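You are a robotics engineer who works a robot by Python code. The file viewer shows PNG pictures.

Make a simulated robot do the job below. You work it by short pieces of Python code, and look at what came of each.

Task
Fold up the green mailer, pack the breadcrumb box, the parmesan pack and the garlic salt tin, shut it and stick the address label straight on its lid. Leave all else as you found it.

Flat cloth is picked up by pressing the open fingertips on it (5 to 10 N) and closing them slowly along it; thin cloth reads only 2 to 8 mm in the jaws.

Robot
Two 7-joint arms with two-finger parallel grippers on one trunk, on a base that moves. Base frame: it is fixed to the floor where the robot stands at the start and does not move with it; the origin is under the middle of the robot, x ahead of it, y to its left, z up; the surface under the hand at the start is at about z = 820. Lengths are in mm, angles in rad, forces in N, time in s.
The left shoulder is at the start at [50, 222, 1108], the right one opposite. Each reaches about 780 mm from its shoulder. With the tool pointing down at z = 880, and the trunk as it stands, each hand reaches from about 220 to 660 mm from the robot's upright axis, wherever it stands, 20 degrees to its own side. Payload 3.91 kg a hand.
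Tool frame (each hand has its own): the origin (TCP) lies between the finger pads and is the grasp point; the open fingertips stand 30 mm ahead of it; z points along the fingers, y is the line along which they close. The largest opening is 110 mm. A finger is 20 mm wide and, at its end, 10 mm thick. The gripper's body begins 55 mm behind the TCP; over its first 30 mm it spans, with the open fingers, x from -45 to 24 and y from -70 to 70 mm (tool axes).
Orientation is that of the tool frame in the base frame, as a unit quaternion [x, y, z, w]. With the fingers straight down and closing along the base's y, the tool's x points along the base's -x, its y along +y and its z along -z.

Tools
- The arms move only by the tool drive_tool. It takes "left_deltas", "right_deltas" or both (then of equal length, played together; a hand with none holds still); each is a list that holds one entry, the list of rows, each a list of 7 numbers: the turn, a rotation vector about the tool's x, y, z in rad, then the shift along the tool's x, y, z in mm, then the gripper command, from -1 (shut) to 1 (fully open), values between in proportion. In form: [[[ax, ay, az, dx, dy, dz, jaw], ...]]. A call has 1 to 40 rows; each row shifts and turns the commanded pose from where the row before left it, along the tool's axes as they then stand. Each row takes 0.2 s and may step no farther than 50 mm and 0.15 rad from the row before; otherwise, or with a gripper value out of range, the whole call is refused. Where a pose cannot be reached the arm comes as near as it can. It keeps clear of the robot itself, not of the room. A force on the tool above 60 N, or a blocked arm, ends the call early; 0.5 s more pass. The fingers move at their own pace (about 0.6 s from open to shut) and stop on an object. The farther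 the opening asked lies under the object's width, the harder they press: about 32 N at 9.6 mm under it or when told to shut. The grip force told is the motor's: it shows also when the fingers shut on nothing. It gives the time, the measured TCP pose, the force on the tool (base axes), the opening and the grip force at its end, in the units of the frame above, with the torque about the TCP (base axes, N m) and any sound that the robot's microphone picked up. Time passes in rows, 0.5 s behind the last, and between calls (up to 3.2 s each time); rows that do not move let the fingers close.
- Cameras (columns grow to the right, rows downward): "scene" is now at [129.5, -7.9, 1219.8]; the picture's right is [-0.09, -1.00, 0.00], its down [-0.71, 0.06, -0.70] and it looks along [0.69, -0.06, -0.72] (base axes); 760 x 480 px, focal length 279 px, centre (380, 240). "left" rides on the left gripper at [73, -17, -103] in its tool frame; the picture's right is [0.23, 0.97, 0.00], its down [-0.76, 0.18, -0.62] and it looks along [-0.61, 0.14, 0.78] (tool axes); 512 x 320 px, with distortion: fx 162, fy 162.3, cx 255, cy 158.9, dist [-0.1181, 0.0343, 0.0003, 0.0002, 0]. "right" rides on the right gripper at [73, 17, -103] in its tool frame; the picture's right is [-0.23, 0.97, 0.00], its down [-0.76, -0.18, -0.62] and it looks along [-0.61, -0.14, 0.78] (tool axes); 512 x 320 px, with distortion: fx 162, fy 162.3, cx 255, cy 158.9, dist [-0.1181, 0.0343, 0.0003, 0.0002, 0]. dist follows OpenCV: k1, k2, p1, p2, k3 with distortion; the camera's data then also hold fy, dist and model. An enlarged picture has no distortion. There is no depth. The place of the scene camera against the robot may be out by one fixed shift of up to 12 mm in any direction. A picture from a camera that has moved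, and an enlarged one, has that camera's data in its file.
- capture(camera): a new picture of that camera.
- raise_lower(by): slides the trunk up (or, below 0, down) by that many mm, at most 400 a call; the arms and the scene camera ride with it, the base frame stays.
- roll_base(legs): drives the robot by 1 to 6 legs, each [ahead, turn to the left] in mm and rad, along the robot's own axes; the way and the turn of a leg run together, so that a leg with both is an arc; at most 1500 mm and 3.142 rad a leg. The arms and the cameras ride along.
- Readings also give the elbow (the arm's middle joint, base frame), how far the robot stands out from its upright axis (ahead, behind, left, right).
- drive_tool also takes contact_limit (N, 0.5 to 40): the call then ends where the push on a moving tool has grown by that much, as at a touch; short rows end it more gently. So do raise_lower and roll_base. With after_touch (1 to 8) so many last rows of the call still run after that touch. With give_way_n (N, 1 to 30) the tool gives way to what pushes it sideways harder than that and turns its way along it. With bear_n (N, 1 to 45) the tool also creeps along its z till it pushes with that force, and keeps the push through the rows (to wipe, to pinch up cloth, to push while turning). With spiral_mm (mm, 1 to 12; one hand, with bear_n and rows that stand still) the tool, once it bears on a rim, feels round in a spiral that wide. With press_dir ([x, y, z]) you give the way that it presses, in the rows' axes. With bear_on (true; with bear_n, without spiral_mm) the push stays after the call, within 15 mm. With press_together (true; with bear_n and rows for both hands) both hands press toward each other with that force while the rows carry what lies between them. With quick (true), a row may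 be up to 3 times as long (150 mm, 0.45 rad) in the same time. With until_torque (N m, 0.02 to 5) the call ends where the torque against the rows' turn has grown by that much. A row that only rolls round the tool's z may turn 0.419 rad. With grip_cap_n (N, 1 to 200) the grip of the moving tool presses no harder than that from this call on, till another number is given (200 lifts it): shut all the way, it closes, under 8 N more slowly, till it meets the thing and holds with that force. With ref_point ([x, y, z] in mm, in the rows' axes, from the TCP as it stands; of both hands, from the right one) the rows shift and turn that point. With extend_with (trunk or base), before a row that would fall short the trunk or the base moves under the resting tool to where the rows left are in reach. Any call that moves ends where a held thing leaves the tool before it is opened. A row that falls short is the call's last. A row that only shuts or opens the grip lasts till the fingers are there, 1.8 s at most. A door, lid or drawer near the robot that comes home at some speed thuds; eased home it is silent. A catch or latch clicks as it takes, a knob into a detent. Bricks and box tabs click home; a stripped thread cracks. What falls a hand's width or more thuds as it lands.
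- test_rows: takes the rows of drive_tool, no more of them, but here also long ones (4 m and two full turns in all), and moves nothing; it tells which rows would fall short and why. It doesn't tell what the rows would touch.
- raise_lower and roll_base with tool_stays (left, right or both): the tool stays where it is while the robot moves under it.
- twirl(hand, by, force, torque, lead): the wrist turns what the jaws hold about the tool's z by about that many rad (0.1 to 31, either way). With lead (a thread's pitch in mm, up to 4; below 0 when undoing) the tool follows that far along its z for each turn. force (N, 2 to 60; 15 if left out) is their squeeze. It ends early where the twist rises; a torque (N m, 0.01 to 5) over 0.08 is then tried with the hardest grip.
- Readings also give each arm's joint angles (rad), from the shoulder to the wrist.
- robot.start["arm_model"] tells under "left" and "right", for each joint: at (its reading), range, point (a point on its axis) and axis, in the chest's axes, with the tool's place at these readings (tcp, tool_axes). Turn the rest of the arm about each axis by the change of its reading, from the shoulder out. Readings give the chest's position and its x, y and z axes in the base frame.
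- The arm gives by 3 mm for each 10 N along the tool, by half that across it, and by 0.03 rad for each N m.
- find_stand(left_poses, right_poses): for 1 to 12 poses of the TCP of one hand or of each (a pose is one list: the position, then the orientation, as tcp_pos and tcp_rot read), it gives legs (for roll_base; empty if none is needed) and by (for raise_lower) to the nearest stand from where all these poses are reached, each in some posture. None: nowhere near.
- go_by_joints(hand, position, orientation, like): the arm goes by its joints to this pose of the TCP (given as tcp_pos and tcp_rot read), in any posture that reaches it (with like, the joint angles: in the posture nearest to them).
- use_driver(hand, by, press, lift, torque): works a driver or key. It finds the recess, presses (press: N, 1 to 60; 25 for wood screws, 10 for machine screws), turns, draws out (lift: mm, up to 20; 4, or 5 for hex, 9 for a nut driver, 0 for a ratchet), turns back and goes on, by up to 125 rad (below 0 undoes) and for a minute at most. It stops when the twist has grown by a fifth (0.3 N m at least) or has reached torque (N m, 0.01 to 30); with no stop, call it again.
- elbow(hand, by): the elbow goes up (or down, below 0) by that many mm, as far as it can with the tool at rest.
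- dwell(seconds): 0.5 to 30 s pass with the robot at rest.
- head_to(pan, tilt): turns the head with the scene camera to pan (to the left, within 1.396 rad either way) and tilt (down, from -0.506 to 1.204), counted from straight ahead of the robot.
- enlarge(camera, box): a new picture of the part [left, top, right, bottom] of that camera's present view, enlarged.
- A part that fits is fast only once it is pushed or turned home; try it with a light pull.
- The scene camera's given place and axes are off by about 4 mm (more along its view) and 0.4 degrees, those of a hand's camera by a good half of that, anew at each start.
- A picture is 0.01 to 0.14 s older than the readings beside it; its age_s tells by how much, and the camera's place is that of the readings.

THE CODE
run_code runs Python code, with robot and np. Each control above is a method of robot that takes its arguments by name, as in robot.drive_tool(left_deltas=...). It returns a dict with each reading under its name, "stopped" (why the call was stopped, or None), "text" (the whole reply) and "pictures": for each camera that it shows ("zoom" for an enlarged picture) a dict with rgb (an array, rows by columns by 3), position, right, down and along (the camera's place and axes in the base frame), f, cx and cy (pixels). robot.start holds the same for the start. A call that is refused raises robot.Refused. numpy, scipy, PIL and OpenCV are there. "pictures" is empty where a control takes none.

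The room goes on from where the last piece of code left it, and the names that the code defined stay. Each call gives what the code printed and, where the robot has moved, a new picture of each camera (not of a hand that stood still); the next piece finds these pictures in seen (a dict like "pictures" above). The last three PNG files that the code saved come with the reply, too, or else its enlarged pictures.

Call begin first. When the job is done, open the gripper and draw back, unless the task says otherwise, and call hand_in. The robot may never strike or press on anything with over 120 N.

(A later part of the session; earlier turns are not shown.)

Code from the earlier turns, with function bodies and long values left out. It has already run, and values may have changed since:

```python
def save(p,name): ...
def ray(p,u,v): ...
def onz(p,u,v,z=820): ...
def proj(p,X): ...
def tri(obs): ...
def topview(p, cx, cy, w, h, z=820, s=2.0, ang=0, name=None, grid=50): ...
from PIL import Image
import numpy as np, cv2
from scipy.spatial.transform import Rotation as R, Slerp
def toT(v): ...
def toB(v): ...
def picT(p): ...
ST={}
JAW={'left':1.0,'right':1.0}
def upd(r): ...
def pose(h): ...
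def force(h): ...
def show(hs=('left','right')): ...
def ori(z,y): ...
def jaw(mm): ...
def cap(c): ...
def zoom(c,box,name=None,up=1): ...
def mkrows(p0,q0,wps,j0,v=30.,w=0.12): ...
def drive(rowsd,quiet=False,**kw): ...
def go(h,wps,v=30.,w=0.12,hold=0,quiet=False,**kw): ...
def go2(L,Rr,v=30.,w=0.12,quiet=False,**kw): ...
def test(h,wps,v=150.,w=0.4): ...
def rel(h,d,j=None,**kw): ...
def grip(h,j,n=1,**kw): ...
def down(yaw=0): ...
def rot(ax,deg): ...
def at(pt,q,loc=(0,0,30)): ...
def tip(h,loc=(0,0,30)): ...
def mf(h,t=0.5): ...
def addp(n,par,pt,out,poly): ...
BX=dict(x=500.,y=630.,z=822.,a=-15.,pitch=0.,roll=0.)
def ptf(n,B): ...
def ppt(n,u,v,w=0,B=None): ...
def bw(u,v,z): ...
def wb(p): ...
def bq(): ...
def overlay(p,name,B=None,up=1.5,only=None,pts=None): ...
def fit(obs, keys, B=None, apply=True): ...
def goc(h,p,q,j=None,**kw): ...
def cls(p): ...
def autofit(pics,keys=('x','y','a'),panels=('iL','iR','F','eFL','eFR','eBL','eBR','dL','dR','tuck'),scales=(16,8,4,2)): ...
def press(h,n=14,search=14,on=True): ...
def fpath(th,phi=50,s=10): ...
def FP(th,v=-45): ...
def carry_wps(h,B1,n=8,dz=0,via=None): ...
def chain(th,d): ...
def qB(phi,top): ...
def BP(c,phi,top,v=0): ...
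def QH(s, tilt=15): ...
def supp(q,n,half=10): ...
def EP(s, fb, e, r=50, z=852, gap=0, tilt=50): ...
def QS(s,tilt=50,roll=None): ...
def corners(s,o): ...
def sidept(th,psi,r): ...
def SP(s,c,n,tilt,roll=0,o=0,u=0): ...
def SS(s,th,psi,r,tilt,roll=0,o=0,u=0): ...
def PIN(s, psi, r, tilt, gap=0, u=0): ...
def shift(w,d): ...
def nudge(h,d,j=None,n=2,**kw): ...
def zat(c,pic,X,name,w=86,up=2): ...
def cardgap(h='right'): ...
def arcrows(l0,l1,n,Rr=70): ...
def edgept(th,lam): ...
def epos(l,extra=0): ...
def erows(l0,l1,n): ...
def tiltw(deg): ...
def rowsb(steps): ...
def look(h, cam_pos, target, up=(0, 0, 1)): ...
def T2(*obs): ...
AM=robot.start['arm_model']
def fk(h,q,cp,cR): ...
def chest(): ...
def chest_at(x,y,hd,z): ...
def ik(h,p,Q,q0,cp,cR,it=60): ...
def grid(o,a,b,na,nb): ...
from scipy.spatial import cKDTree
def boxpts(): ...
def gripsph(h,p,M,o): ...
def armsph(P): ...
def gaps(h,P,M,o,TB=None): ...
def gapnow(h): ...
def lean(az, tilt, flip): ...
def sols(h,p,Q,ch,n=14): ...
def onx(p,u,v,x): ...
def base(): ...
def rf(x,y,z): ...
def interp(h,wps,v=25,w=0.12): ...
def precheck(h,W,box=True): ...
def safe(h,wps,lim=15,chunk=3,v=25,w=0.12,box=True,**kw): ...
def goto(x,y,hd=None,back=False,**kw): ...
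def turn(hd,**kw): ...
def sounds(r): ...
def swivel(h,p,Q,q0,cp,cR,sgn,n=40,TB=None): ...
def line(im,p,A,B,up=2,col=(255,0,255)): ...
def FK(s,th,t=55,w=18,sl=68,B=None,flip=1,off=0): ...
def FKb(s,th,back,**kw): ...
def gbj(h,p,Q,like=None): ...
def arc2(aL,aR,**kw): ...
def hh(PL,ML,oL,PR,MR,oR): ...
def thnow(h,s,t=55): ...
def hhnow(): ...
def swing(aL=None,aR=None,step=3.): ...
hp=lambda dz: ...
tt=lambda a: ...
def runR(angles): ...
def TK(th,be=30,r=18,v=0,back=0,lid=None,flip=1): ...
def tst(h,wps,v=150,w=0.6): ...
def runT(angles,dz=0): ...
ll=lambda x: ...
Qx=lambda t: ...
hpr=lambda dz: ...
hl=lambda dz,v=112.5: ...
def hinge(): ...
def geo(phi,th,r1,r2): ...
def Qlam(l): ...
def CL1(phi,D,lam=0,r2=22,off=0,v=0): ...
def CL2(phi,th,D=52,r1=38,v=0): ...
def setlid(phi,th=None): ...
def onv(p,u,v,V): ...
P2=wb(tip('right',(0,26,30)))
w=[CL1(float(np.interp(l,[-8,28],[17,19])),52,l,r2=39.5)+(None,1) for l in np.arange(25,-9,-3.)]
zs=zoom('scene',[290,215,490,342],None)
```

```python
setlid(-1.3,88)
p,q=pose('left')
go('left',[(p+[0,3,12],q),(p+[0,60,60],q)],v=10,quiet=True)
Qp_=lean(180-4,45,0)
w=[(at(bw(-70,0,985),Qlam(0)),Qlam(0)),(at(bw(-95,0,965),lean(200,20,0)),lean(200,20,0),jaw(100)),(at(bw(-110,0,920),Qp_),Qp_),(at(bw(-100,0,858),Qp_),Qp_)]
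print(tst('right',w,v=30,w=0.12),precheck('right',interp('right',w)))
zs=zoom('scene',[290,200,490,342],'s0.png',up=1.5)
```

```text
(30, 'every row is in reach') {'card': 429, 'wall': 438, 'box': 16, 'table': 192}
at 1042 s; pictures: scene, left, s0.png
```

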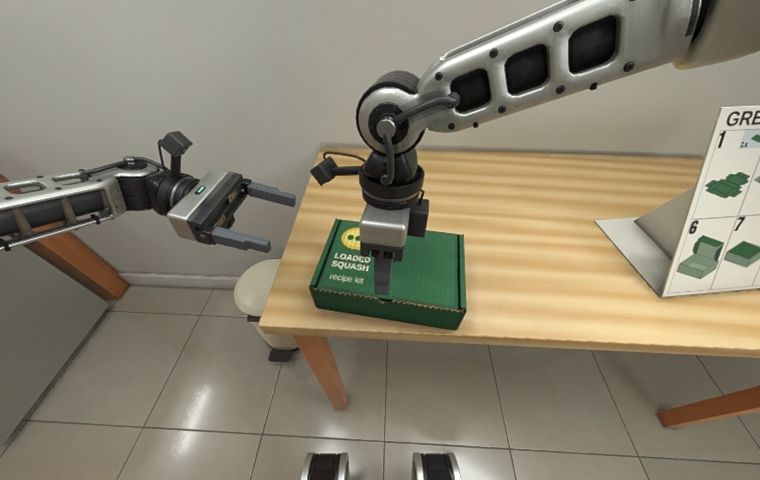

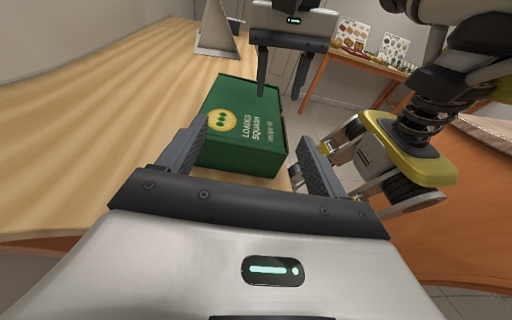

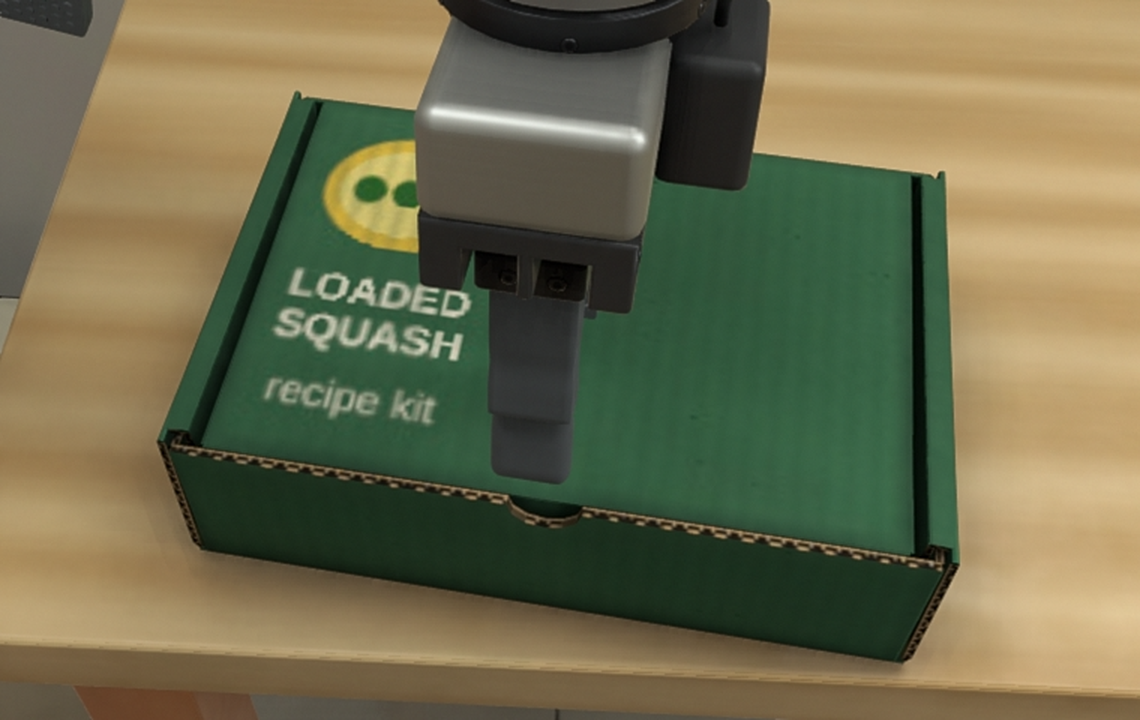

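```python
ok=safe('right',w,lim=5,chunk=5)
Q0=lean(180,45,0)
t0=tip('right'); print(t0, ST['right_joint angles'])
if ok:
    r=go('right',[(at([t0[0]+12,t0[1]-3,858],Q0),Q0,None,4),(at([408,t0[1]-6,858],Q0),Q0)],v=4,contact_limit=8)
    rel('right',[-35,0,25],v=10)
ps=cap('scene'); overlay(ps,'s.png')
```

```text
right ok; least gap 12 now {'card': 343, 'wall': 470, 'table': 260, 'box': 12} tip [347.3 706.2 860.5] elb [ 376.3  580.2 1192.2]
[347.3 706.2 860.5] [1.759, -0.267, -2.192, 2.231, -2.203, 1.66, -0.389]
right pos [384.8 701.  877.6] z [ 0.7 -0.  -0.7] y [ 0.  1. -0.] F [-1.3 -0.1  0.3] Tq [ 0.  0. -0.] open 100.1 gf 0.2 elb [ 387.  533. 1200.]
right pos [348.1 701.6 903.6] z [ 0.7 -0.  -0.7] y [ 0.  1. -0.] F [ 0.3 -1.2 -0.2] Tq [ 0. -0. -0.] open 100.1 gf 0.1 elb [ 384.  540. 1210.]
at 1056 s; pictures: scene, right, s.png
```

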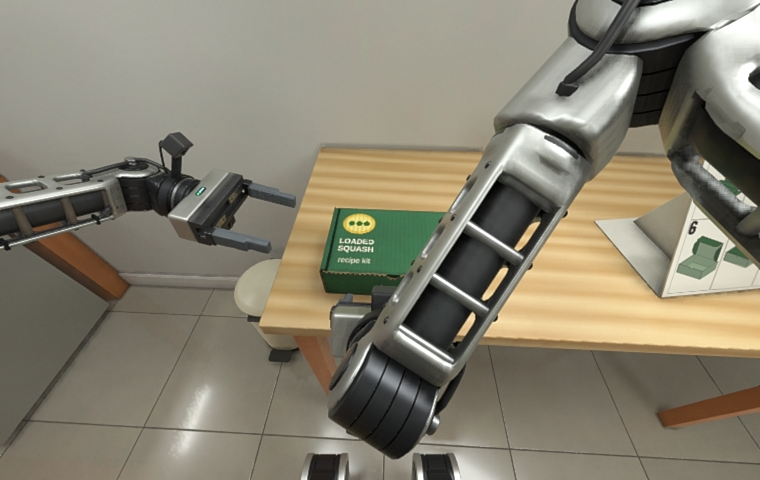

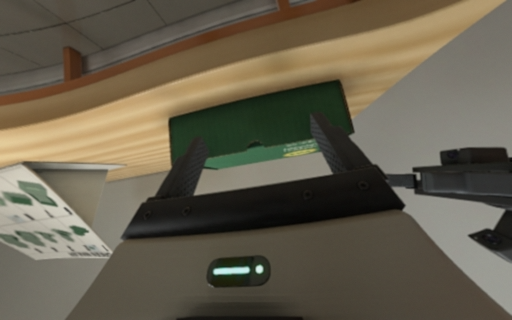

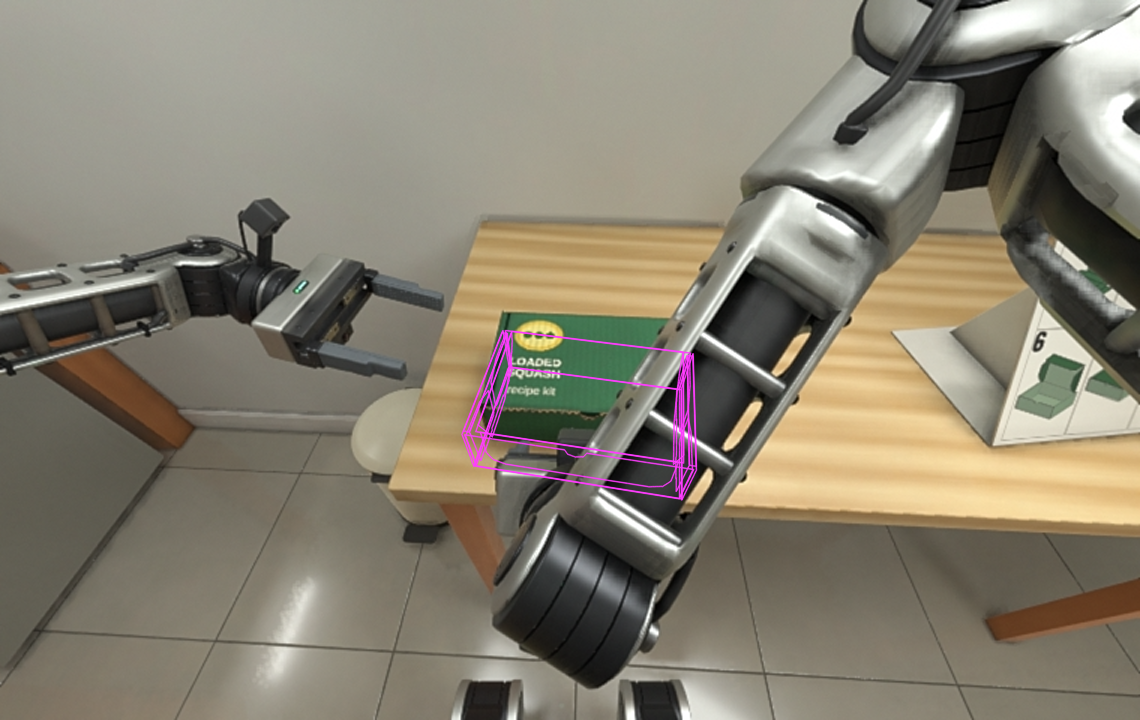

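```python
BX.update(x=489,y=693,a=0)
ok=safe('right',[(at([400,600,990],lean(200,35,0)),lean(200,35,0)),(at([430,480,1060],lean(230,30,1)*rot('z',90)),lean(230,30,1)*rot('z',90),jaw(40))][:1],lim=10,chunk=5)
def QLB(al,side=1,yaw=0):
    a=np.radians(al); z=np.array([np.cos(a),0,-np.sin(a)]); x=np.array([0,side,0.]); return rot('z',yaw)*R.from_matrix(np.stack([x,np.cross(z,x),z],1))
def margin(h,q):
    rg=np.array(AM[h]['range']); return np.minimum(q-rg[:,0],rg[:,1]-q).min()
for cz in(1146,1060):
  for fx,fy in((470,-40),(520,-40),(520,-130),(560,-130)):
    for side in(1,-1):
        ch=chest_at(428-fx,-277-fy,0,cz); Q=QLB(6,side)
        S=sols('right',at([428,-277,897],Q),Q,ch,n=10)
        S=sorted(S,key=lambda x:-margin('right',x[0]))
        if S: print(cz,fx,fy,side,len(S),round(margin('right',S[0][0]),2),S[0][0].round(1),S[0][1][3].round(),S[0][2])
        else: print(cz,fx,fy,side,'none')
```

```text
TEST: right hand would fall short: row 4, 5, 6, 7 (row 4: joint 4 at its end (1 is at the shoulder); short by 13.0 mm and 0.035 rad; the last pose is in reach with the trunk moved by -100.0 mm; with extend_with the robot looks for a place from which the rows are in reach)
1146 470 -40 1 2 0.16 [ 0.3  0.3 -1.1  2.  -1.  -1.2  2.8] [  89. -535.  869.] {'card': 103, 'wall': 471, 'table': 58, 'box': 735}
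1146 470 -40 -1 2 0.11 [ 1.6  0.  -2.4  2.   0.  -1.9  0.9] [ 306. -452. 1128.] {'card': 103, 'wall': 471, 'table': 58, 'box': 781}
1146 520 -40 1 4 0.26 [ 1.2  0.3 -2.   1.9 -0.4 -1.6 -2.7] [ 224. -540. 1038.] {'card': 103, 'wall': 471, 'table': 59, 'box': 735}
1146 520 -40 -1 5 0.66 [ 0.6  0.4 -1.4  1.9 -0.7 -1.4 -0.1] [ 132. -555.  923.] {'card': 103, 'wall': 471, 'table': 59, 'box': 781}
1146 520 -130 1 3 0.07 [-0.2 -0.3 -0.1  2.  -0.2 -0.4  1.4] [ -74. -270.  867.] {'card': 103, 'wall': 471, 'table': 58, 'box': 735}
1146 520 -130 -1 5 0.51 [ 0.2  0.5 -0.8  2.  -0.8 -0.9 -0.3] [  23. -495.  883.] {'card': 103, 'wall': 471, 'table': 59, 'box': 781}
1146 560 -130 1 5 0.21 [ 0.3  0.4 -0.7  1.9 -0.8 -0.9  2.8] [   5. -478.  882.] {'card': 103, 'wall': 471, 'table': 58, 'box': 735}
1146 560 -130 -1 3 0.64 [ 1.   0.7 -1.6  1.9 -0.6 -1.3  0.2] [ 119. -538. 1004.] {'card': 103, 'wall': 471, 'table': 58, 'box': 781}
1060 470 -40 1 7 0.1 [ 1.3  0.4 -1.9  2.2 -0.3 -1.9 -2.9] [ 283. -549.  985.] {'card': 103, 'wall': 471, 'table': 58, 'box': 735}
1060 470 -40 -1 4 0.33 [ 0.6  0.4 -1.3  2.2 -0.7 -1.6 -0.3] [ 182. -552.  836.] {'card': 103, 'wall': 471, 'table': 59, 'box': 781}
1060 520 -40 1 9 0.39 [ 0.5  0.3 -1.   2.   2.5  1.3 -0.5] [ 116. -530.  817.] {'card': 103, 'wall': 471, 'table': 58, 'box': 735}
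1060 520 -40 -1 6 0.47 [ 0.7  0.4 -1.2  2.  -0.6 -1.5 -0.3] [ 153. -553.  855.] {'card': 103, 'wall': 471, 'table': 58, 'box': 781}
1060 520 -130 1 4 0.32 [ 0.1  0.2 -0.5  2.2 -0.5 -0.9  2.2] [   3. -411.  768.] {'card': 103, 'wall': 471, 'table': 58, 'box': 735}
1060 520 -130 -1 5 0.32 [ 0.4  0.5 -0.8  2.2 -0.6 -1.2 -0.5] [  69. -510.  821.] {'card': 103, 'wall': 471, 'table': 58, 'box': 781}
1060 560 -130 1 2 0.09 [ 0.1 -0.3 -0.1  2.1 -0.3 -0.7  1.5] [ -43. -277.  779.] {'card': 103, 'wall': 471, 'table': 58, 'box': 735}
1060 560 -130 -1 2 0.41 [ 0.1  0.  -0.3  2.1 -0.5 -0.8 -1.2] [ -20. -364.  768.] {'card': 103, 'wall': 471, 'table': 59, 'box': 781}
at 1056 s; pictures: scene
```

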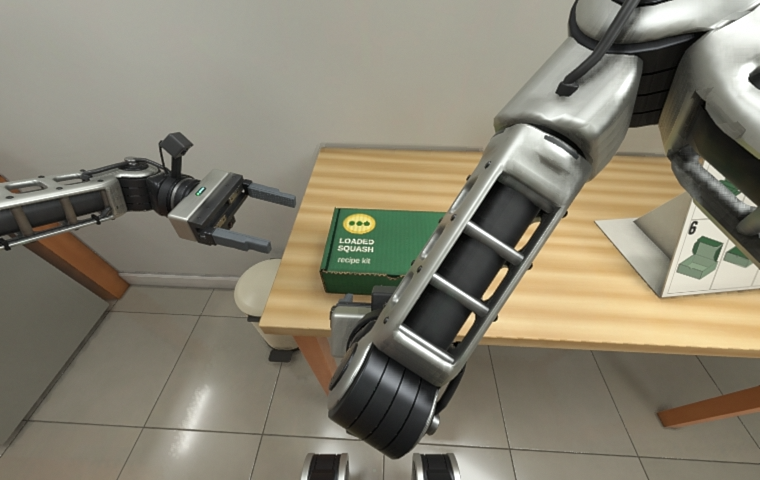

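```python
w=[(at([385,700,935],lean(180,30,0)),lean(180,30,0)),(at([420,660,1000],lean(185,12,0)),lean(185,12,0),jaw(40)),(at([450,520,1050],lean(185,12,0)),lean(185,12,0))]
ok=safe('right',w,lim=10,chunk=5)
Ql3=lean(110,35,1)
ok2=safe('left',[(at([470,900,1060],lean(95,55,1)),lean(95,55,1),jaw(0)),(at([470,850,1130],Ql3),Ql3)],lim=15,chunk=5)
show(); print(ST['left_joint angles'],ST['right_joint angles'],ST['stands out'])
zs=zoom('scene',[290,180,490,315],None); overlay(zs,'s.png',up=1.5,only=('lid','F','oL','oR'))
```

```text
right ok; least gap 75 now {'card': 249, 'wall': 427, 'table': 301, 'box': 156} tip [ 449.9  520.2 1048.5] elb [ 280.1  256.2 1245.5]
left ok; least gap 188 now {'card': 607, 'wall': 389, 'table': 353, 'box': 238} tip [ 469.2  853.3 1129.1] elb [ 222.3 1165.6 1238.1]
left pos [ 463.3  869.4 1153.7] z [ 0.2 -0.5 -0.8] y [-0.9 -0.3 -0. ] F [-0.7 -0.1  0.8] Tq [-0.  0. -0.] open 17.9 gf 0.1 elb [ 222. 1166. 1238.]
right pos [ 443.6  519.6 1077.9] z [ 0.2  0.  -1. ] y [-0.1  1.   0. ] F [0.3 0.3 0.5] Tq [ 0. -0.  0.] open 40.0 gf 0.0 elb [ 283.  256. 1245.]
[2.096, 0.991, -1.693, 1.841, -0.97, 1.234, -0.412] [2.096, 0.929, -1.772, 2.096, -1.377, 1.513, -2.044] [482.0, 293.0, 526.0, 512.0]
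at 1064 s; pictures: scene, right, left, s.png
```

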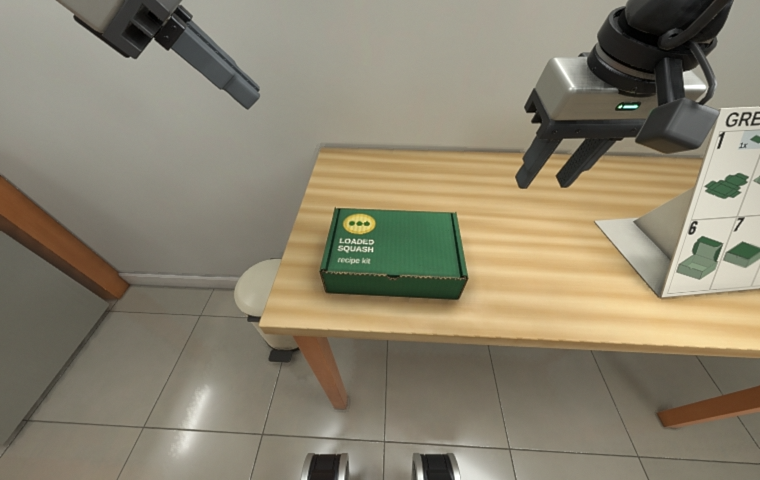

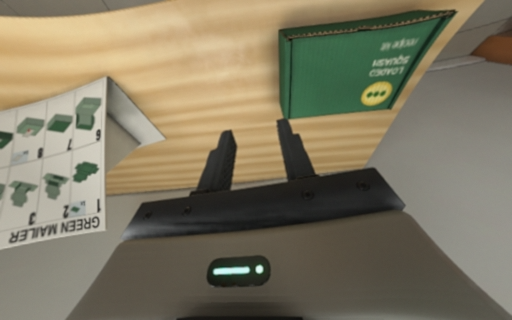

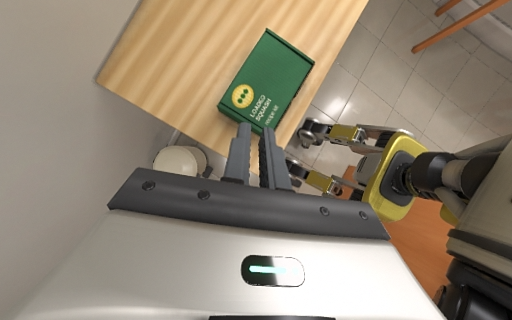

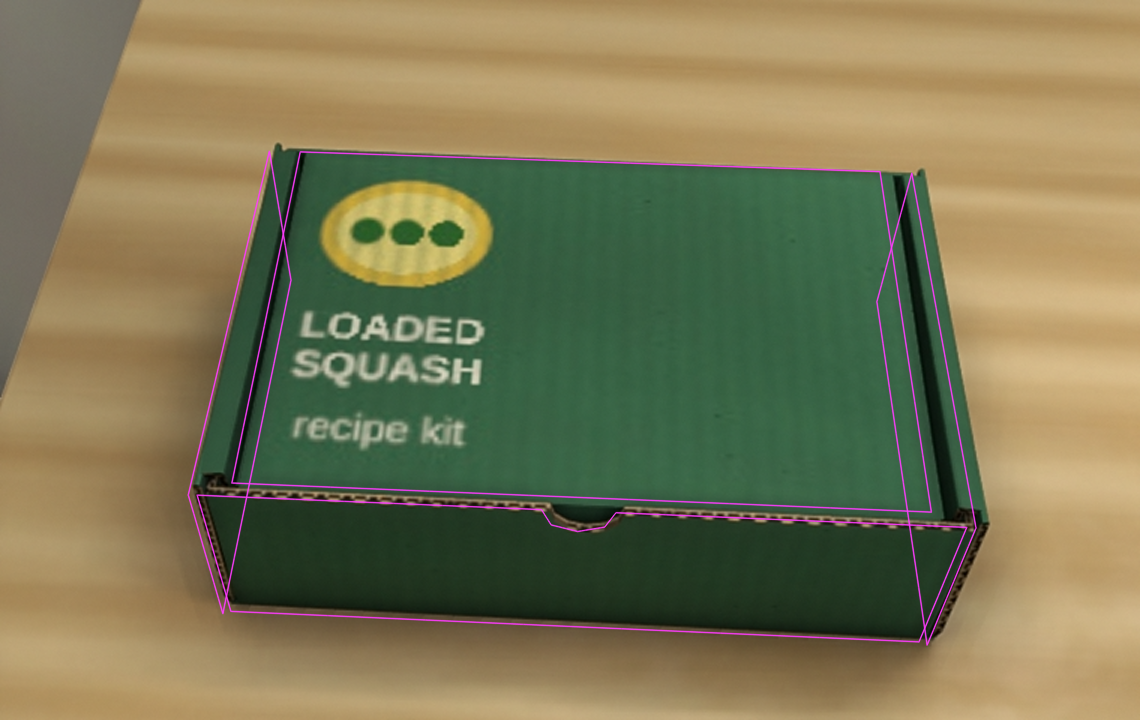

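```python
BX.update(x=489.5,y=692.5,a=0.1)
r=goto(10,150)
hd=base()[2]; Qc=QLB(6,-1,hd); pt=at(rf(500,-90,1000),Qc)
cp,cR=chest()
qg=ik('right',pt,Qc,[0.6,0.4,-1.4,1.9,-0.7,-1.4,-0.1],cp,cR); print(qg)
qa=np.array(ST['right_joint angles']); TB=cKDTree(boxpts())
PL,ML,_=fk('left',ST['left_joint angles'],cp,cR)
for f in np.linspace(0,1,9):
    P,M,A=fk('right',qa+(qg-qa)*f,cp,cR); print(P[7].round(),P[3].round(),gaps('right',P,M,40,TB),round(hh(PL,ML,0,P,M,40)))
```

```text
[[0.0, -1.68], [541.68, 0.0]] -> [ 24.5 132.3 -91.6] None
[ 0.7  0.6 -1.2  2.2 -0.5 -1.5 -0.3]
[-181. -257. 1076.] [-433.  -75. 1243.] {'card': 655, 'wall': 1016, 'table': 999, 'box': 752} 254
[ -87. -248. 1053.] [-424.  -98. 1218.] {'card': 583, 'wall': 950, 'table': 999, 'box': 752} 195
[  -7. -233. 1061.] [-415. -116. 1188.] {'card': 518, 'wall': 870, 'table': 999, 'box': 752} 131
[  48. -229. 1091.] [-405. -129. 1153.] {'card': 482, 'wall': 821, 'table': 999, 'box': 752} 75
[  71. -244. 1125.] [-395. -136. 1115.] {'card': 478, 'wall': 799, 'table': 999, 'box': 752} 46
[  62. -278. 1143.] [-384. -135. 1076.] {'card': 505, 'wall': 804, 'table': 999, 'box': 752} 48
[  27. -317. 1128.] [-373. -127. 1036.] {'card': 539, 'wall': 843, 'table': 999, 'box': 752} 77
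[ -23. -342. 1078.] [-361. -112.  997.] {'card': 545, 'wall': 902, 'table': 999, 'box': 752} 147
[ -78. -335. 1003.] [-349.  -89.  961.] {'card': 541, 'wall': 930, 'table': 999, 'box': 752} 201
at 1072 s; pictures: scene, right, left
```

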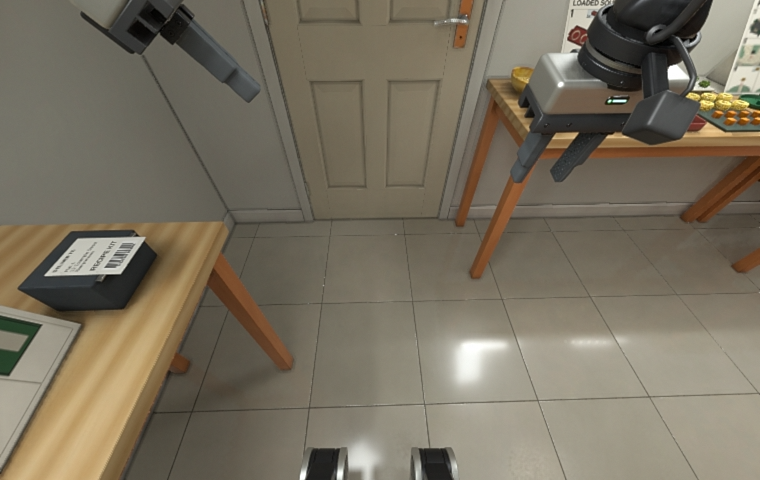

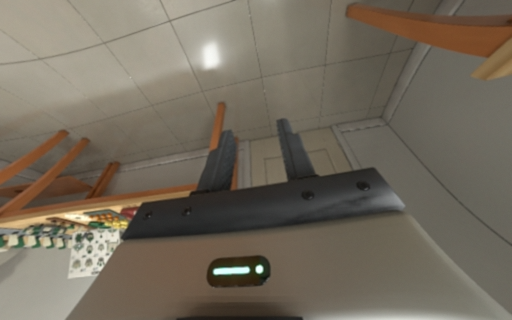

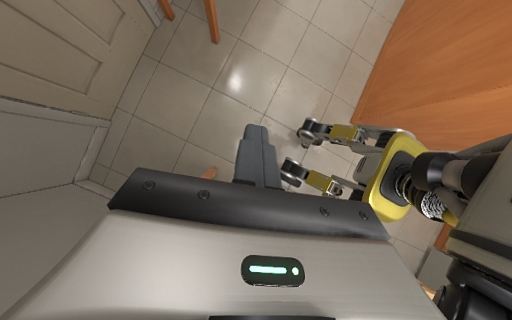

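```python
p,q=pose('left')
ok=safe('left',[(p+[70,0,20],q)],lim=30,chunk=5)
gbj('right',pt,Qc,qg)
print(ST['stands out'],hhnow())
```

```text
left ok; least gap 119 now {'card': 119, 'wall': 345, 'table': 286, 'box': 512} tip [ 219.1 -305.2 1148.7] elb [ 500.6  -56.6 1225.5]
right pos [ -78.4 -333.6 1003.3] z [-0.  -1.  -0.1] y [ 0.   0.1 -1. ] F [1.  0.5 0.7] Tq [ 0. -0.  0.] open 40.0 gf 0.1 elb [-359. -142. 1050.]
[1.176, 0.609, -1.674, 2.222, -0.347, -1.637, 0.065]
[504.0, 293.0, 545.0, 436.0] 272
at 1077 s; pictures: scene, right, left
```

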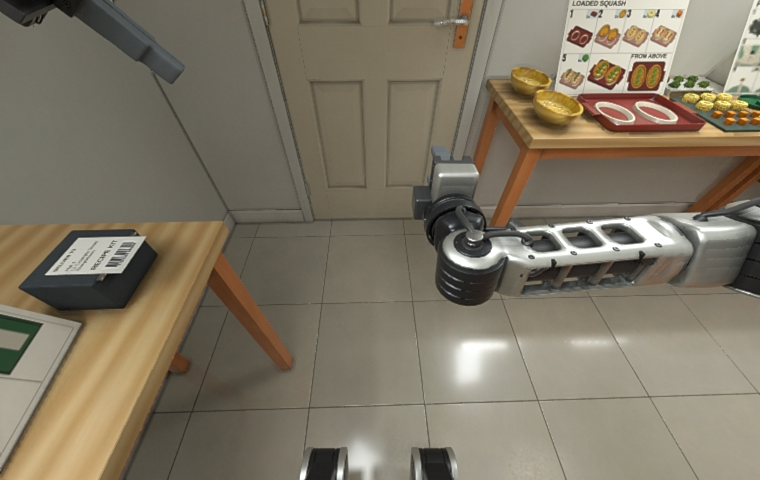

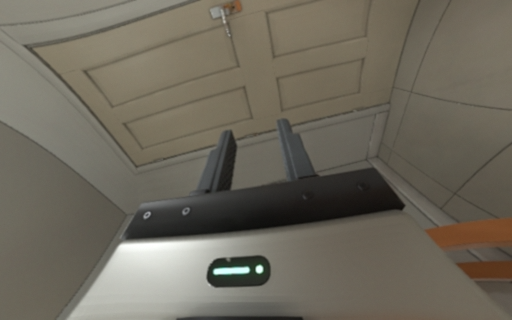

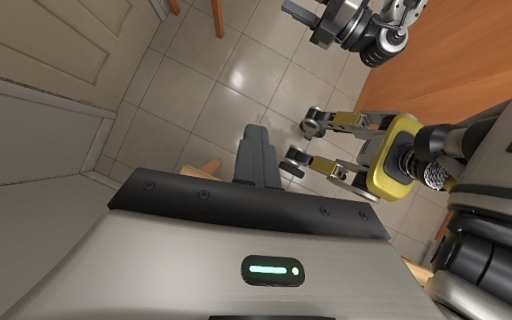

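```python
pl=cap('left'); ps=cap('scene')
print('island corner',onz(pl,367,64,0),onz(pl,395,8,0))
print('other table leg',onz(ps,476,277,0),'top corner',onz(ps,530,146,820))
```

```text
island corner [-994.9  426.3    0. ] [-1603.8   439.1     0. ]
other table leg [-517.7 -816.8    0. ] top corner [-443.4 -732.8  820. ]
at 1077 s; pictures: none, as the robot has not moved
```

```python
r=goto(-130,-190,0)
upd(robot.head_to(pan=-0.1,tilt=0.7)); show(); print(ST['chest position'])
```

```text
[[0.0, -0.41], [360.54, 0.0], [0.0, 2.01]] -> [-135.4 -213.6   -2. ] None
left pos [ 299.7    0.3 1174.2] z [ 0.1 -0.6 -0.8] y [-1.  -0.3 -0. ] F [-0.2 -1.2 -0.7] Tq [-0. -0.  0.] open 0.0 gf 18.3 elb [  52.  267. 1223.]
right pos [ 330.1 -312.8 1002.4] z [ 1.  -0.  -0.1] y [-0.1 -0.  -1. ] F [0.7 0.1 1.3] Tq [-0.  0.  0.] open 40.0 gf 0.0 elb [ 139. -595. 1048.]
[-184.9, -169.1, 1148.7]
at 1087 s; pictures: scene, right, left
```

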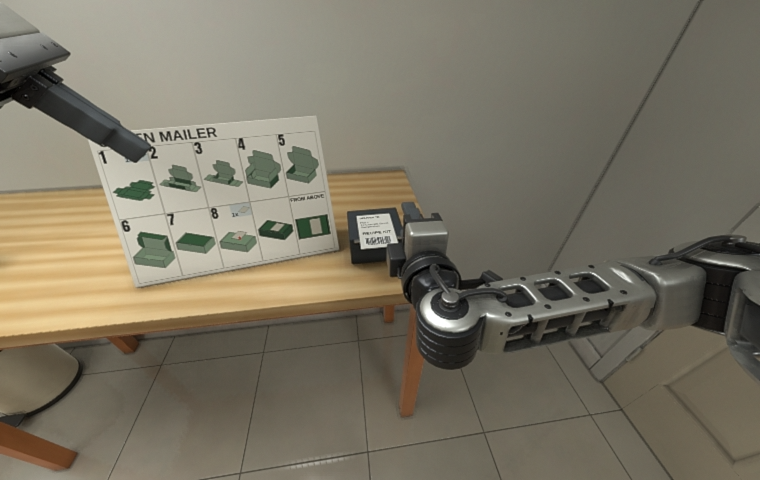

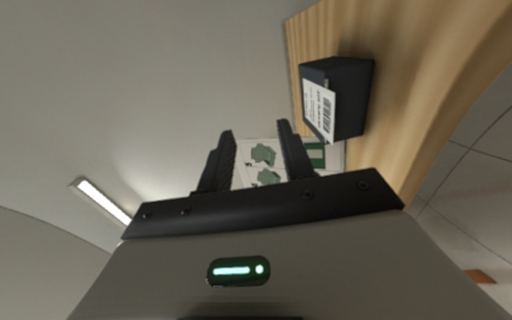

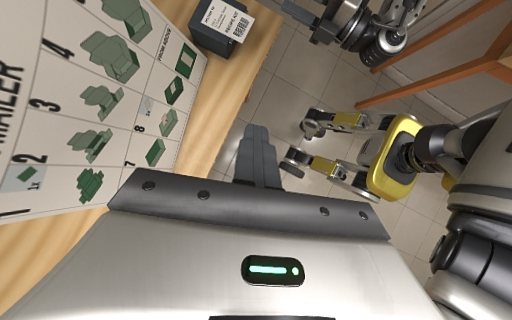

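```python
Qg=QLB(0,-1,0)
ok=safe('right',[(at([370,-280,940],Qg),Qg,jaw(30)),(at([378,-277,897],Qg),Qg)],lim=3,chunk=3)
goc('right',at([378,-277,897],Qg),Qg); print(ST['right_joint angles'])
Ql4=lean(100,50,1)
ok=safe('left',[(at([360,-90,1060],Ql4),Ql4)],lim=25,chunk=3)
print(hhnow())
pl=cap('left'); pr=cap('right'); ps=cap('scene')
X=np.array([440,-277,897.])
zl=zat('left',pl,X+[20,0,0],'l.png',w=150,up=2.5); zr=zat('right',pr,X,'r.png',w=200,up=2.5); zs=zat('scene',ps,X+[20,0,0],'s.png',w=127,up=1.5)
```

```text
right ok; least gap 144 now {'card': 144, 'wall': 525, 'table': 999, 'box': 812} tip [ 377.8 -277.9  896.8] elb [ 129.1 -549.1  992.3]
right pos [ 348.3 -277.3  897.9] z [ 1.  0. -0.] y [-0. -0. -1.] F [ 0.7 -1.8 -0.8] Tq [ 0.  0. -0.] open 30.0 gf 0.0 elb [ 133. -547.  992.]
[0.991, 0.436, -1.817, 1.829, -0.675, -1.527, 0.286]
left ok; least gap 189 now {'card': 189, 'wall': 490, 'table': 261, 'box': 476} tip [ 359.   -90.1 1063.4] elb [ 100.6  247.5 1178.5]
201
at 1092 s; pictures: scene, right, left, l.png, r.png, s.png
```

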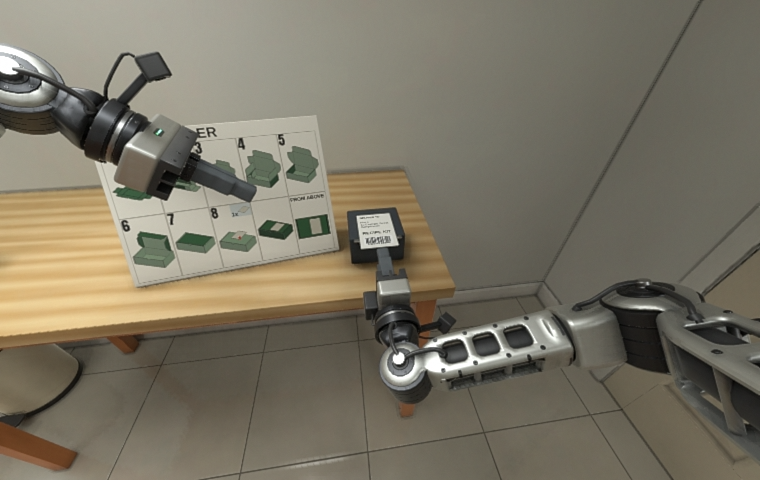

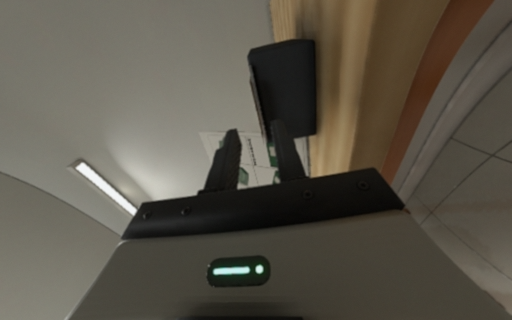

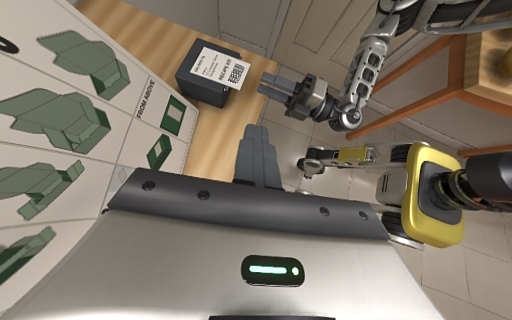

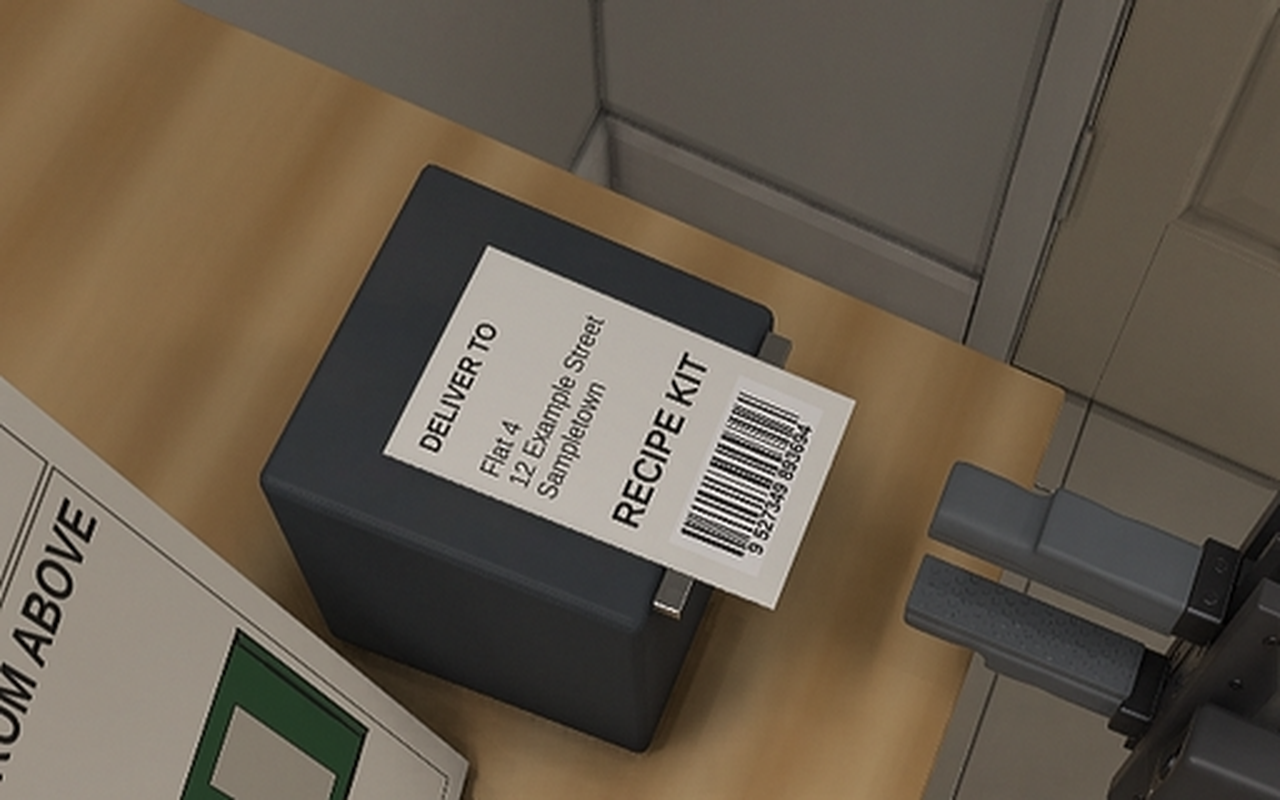

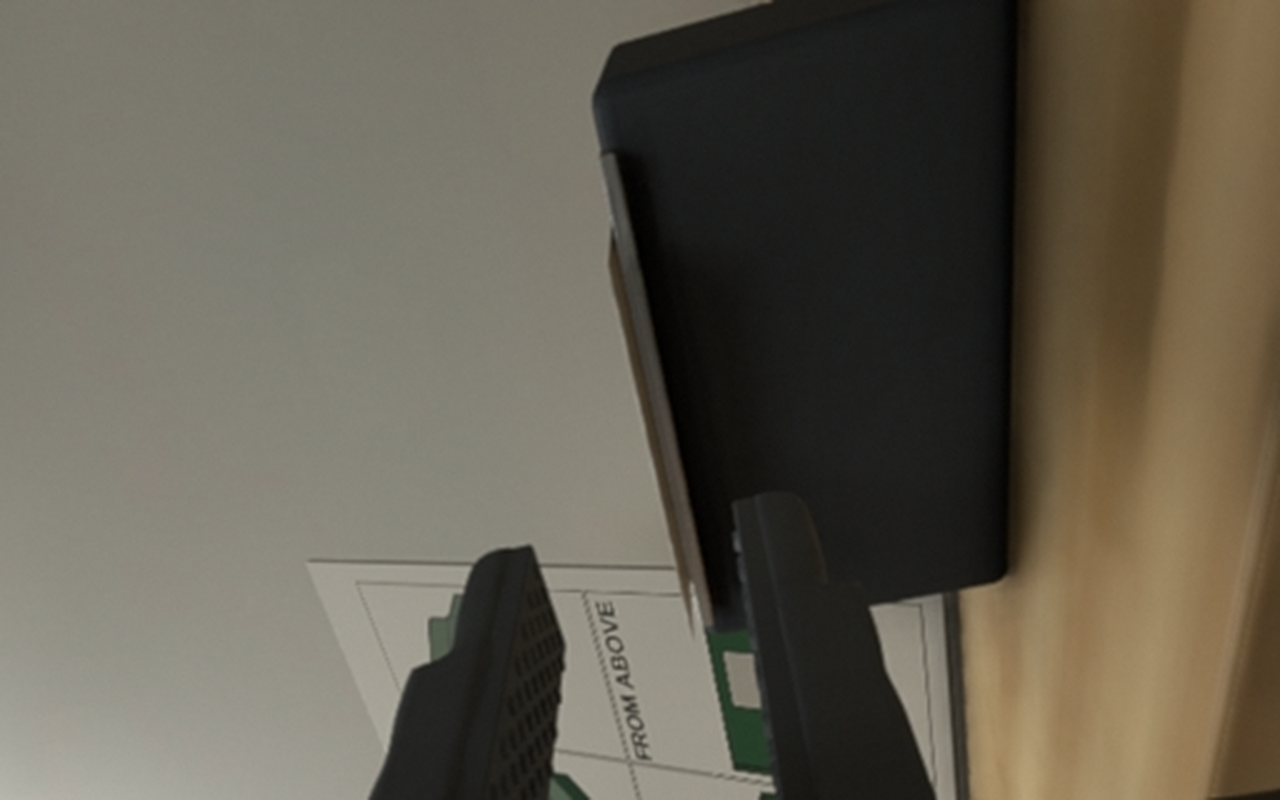

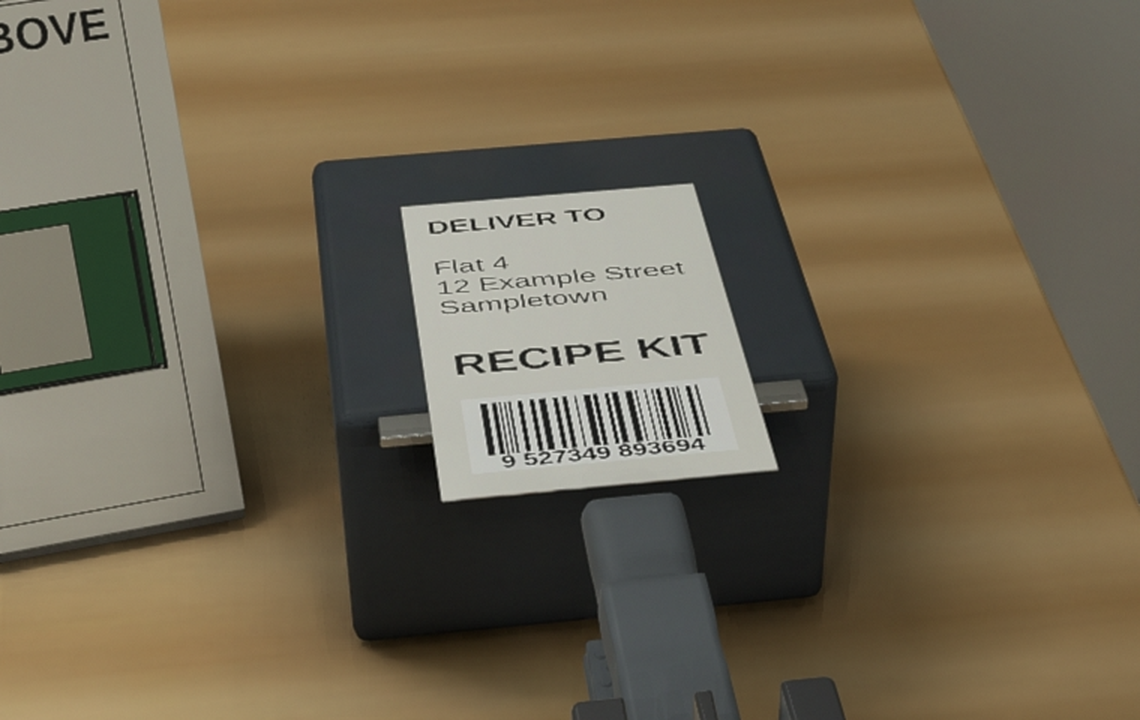

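```python
FL=T2((zl,2.5,775,609),(zr,2.5,693,637)); FR=T2((zl,2.5,855,401),(zr,2.5,609,262))
print(FL,FR)
print('bar',T2((zl,2.5,679,614),(zr,2.5,706,626)),T2((zl,2.5,793,342),(zr,2.5,603,155)))
z=(FL[0][2]+FR[0][2])/2
C=np.array([onz(zl,u/2.5,v/2.5,z) for u,v in[(775,609),(855,401),(488,246),(383,453)]]); print(C.round(1))
C2=np.array([onz(zs,u/1.5,v/1.5,z) for u,v in[(442,502),(779,470),(693,183),(401,207)]]); print(C2.round(1))
for c in(C,C2): print(np.degrees(np.arctan2(*((c[2]+c[3]-c[0]-c[1])[1::-1]))))
print(tip('right'), onz(zl,945/2.5,497/2.5,897.9+20),onz(zl,915/2.5,587/2.5,897.9-15))
```

```text
(array([ 411.6, -240.9,  894.1]), array([0.7, 0.7])) (array([ 412.5, -315.4,  894.2]), array([0.2, 0.2]))
bar (array([ 435.7, -228. ,  892.7]), array([0., 0.])) (array([ 436.3, -327.2,  893. ]), array([0.2, 0.2]))
[[ 411.3 -240.2  894.1]
 [ 412.5 -315.8  894.1]
 [ 526.  -314.5  894.1]
 [ 525.5 -238.7  894.1]]
[[ 418.1 -242.8  894.1]
 [ 418.7 -319.8  894.1]
 [ 534.5 -318.6  894.1]
 [ 533.9 -241.8  894.1]]
0.6679148693910786
0.5574970260608395
[ 378.1 -276.9  897.9] [ 376.5 -276.9  917.9] [ 376.7 -272.9  882.9]
at 1092 s; pictures: none, as the robot has not moved
```

```python
Qg=QLB(0,-1,0.6)
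goc('right',at([395,-278,894.7],Qg),Qg,jaw(16))
goc('right',at([428,-278,894.7],Qg),Qg,v=6,contact_limit=3)
pl=cap('left'); pr=cap('right')
X=np.array([425,-278,895.])
zl=zat('left',pl,X,'l.png',w=90,up=2.5); zr=zat('right',pr,X,'r.png',w=110,up=2.5); print(tip('right'))
```

```text
right pos [ 365.4 -278.1  894.6] z [1. 0. 0.] y [ 0.  0. -1.] F [-0.3 -0.2 -1.2] Tq [-0. -0.  0.] open 15.7 gf 0.2 elb [ 139. -546.  994.]
right pos [ 397.2 -278.9  894.5] z [1. 0. 0.] y [ 0.  0. -1.] F [-0.1  0.4  0.2] Tq [ 0.  0. -0.] open 15.7 gf 0.1 elb [ 142. -541. 1000.]
[ 427.2 -278.6  894.6]
at 1095 s; pictures: scene, right, l.png, r.png
```

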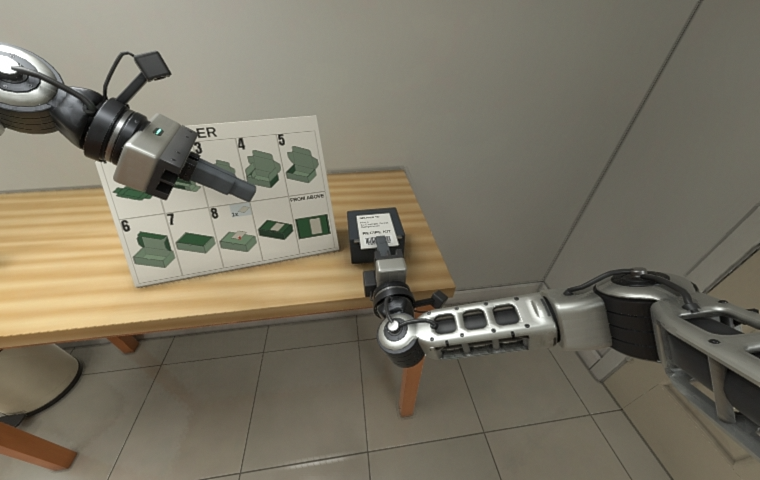

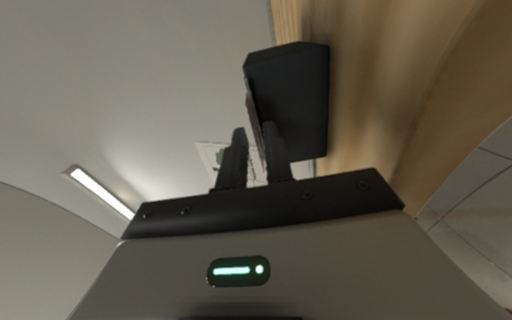

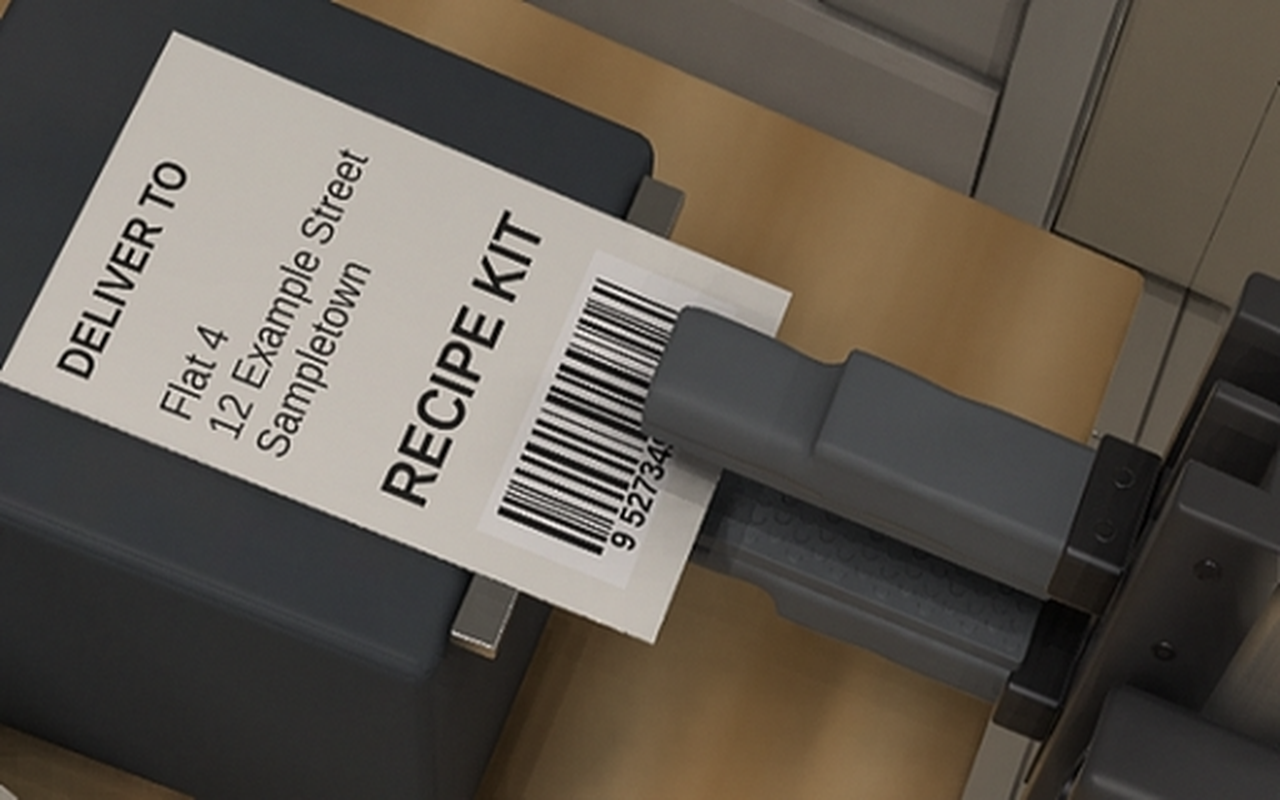

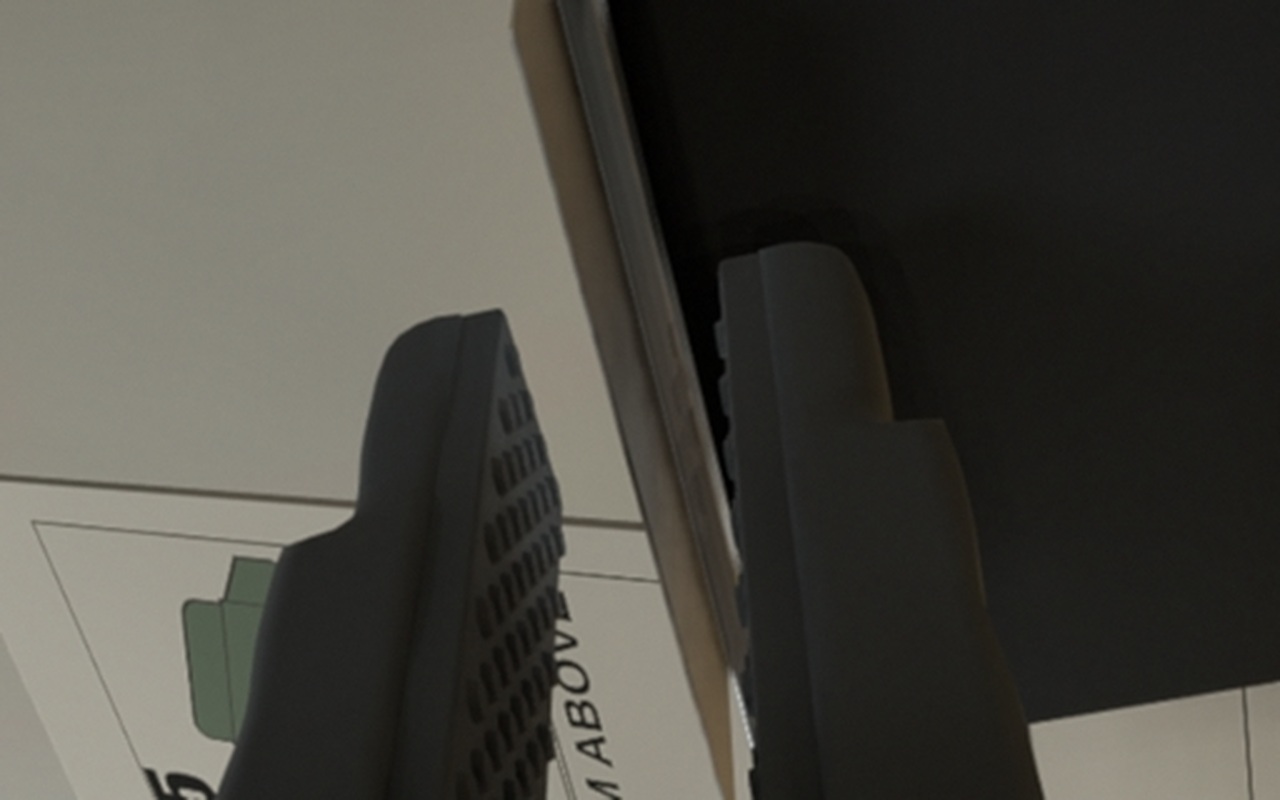

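```python
grip('right',-1,n=1,grip_cap_n=12); grip('right',-1,n=3); print(mf('right'))
r=rel('right',[-2,0,8],v=1.5,contact_limit=4); print(mf('right'))
pl=cap('left'); pr=cap('right')
zl=zat('left',pl,X+[40,0,0],'l.png',w=120,up=2.5); zr=zat('right',pr,X+[30,0,0],'r.png',w=200,up=2.5)
```

```text
right pos [ 397.6 -279.1  894.8] z [1. 0. 0.] y [ 0.  0. -1.] F [ 0.2 -0.7  0.3] Tq [-0.1 -0.   0. ] open 0.0 gf 23.8 elb [ 142. -541. 1000.]
right pos [ 397.6 -279.1  894.7] z [1. 0. 0.] y [ 0.  0. -1.] F [0.2 0.1 0. ] Tq [-0. -0.  0.] open 0.0 gf 23.7 elb [ 142. -541. 1000.]
[-0.4 -0.2  0.4]
right pos [ 395.  -278.2  903.5] z [1. 0. 0.] y [ 0.  0. -1.] F [ 0.2 -0.6 -0.1] Tq [-0. -0. -0.] open 0.0 gf 23.4 elb [ 143. -546. 1002.]
[ 0.9  0.2 -0.6]
at 1099 s; pictures: scene, right, l.png, r.png
```

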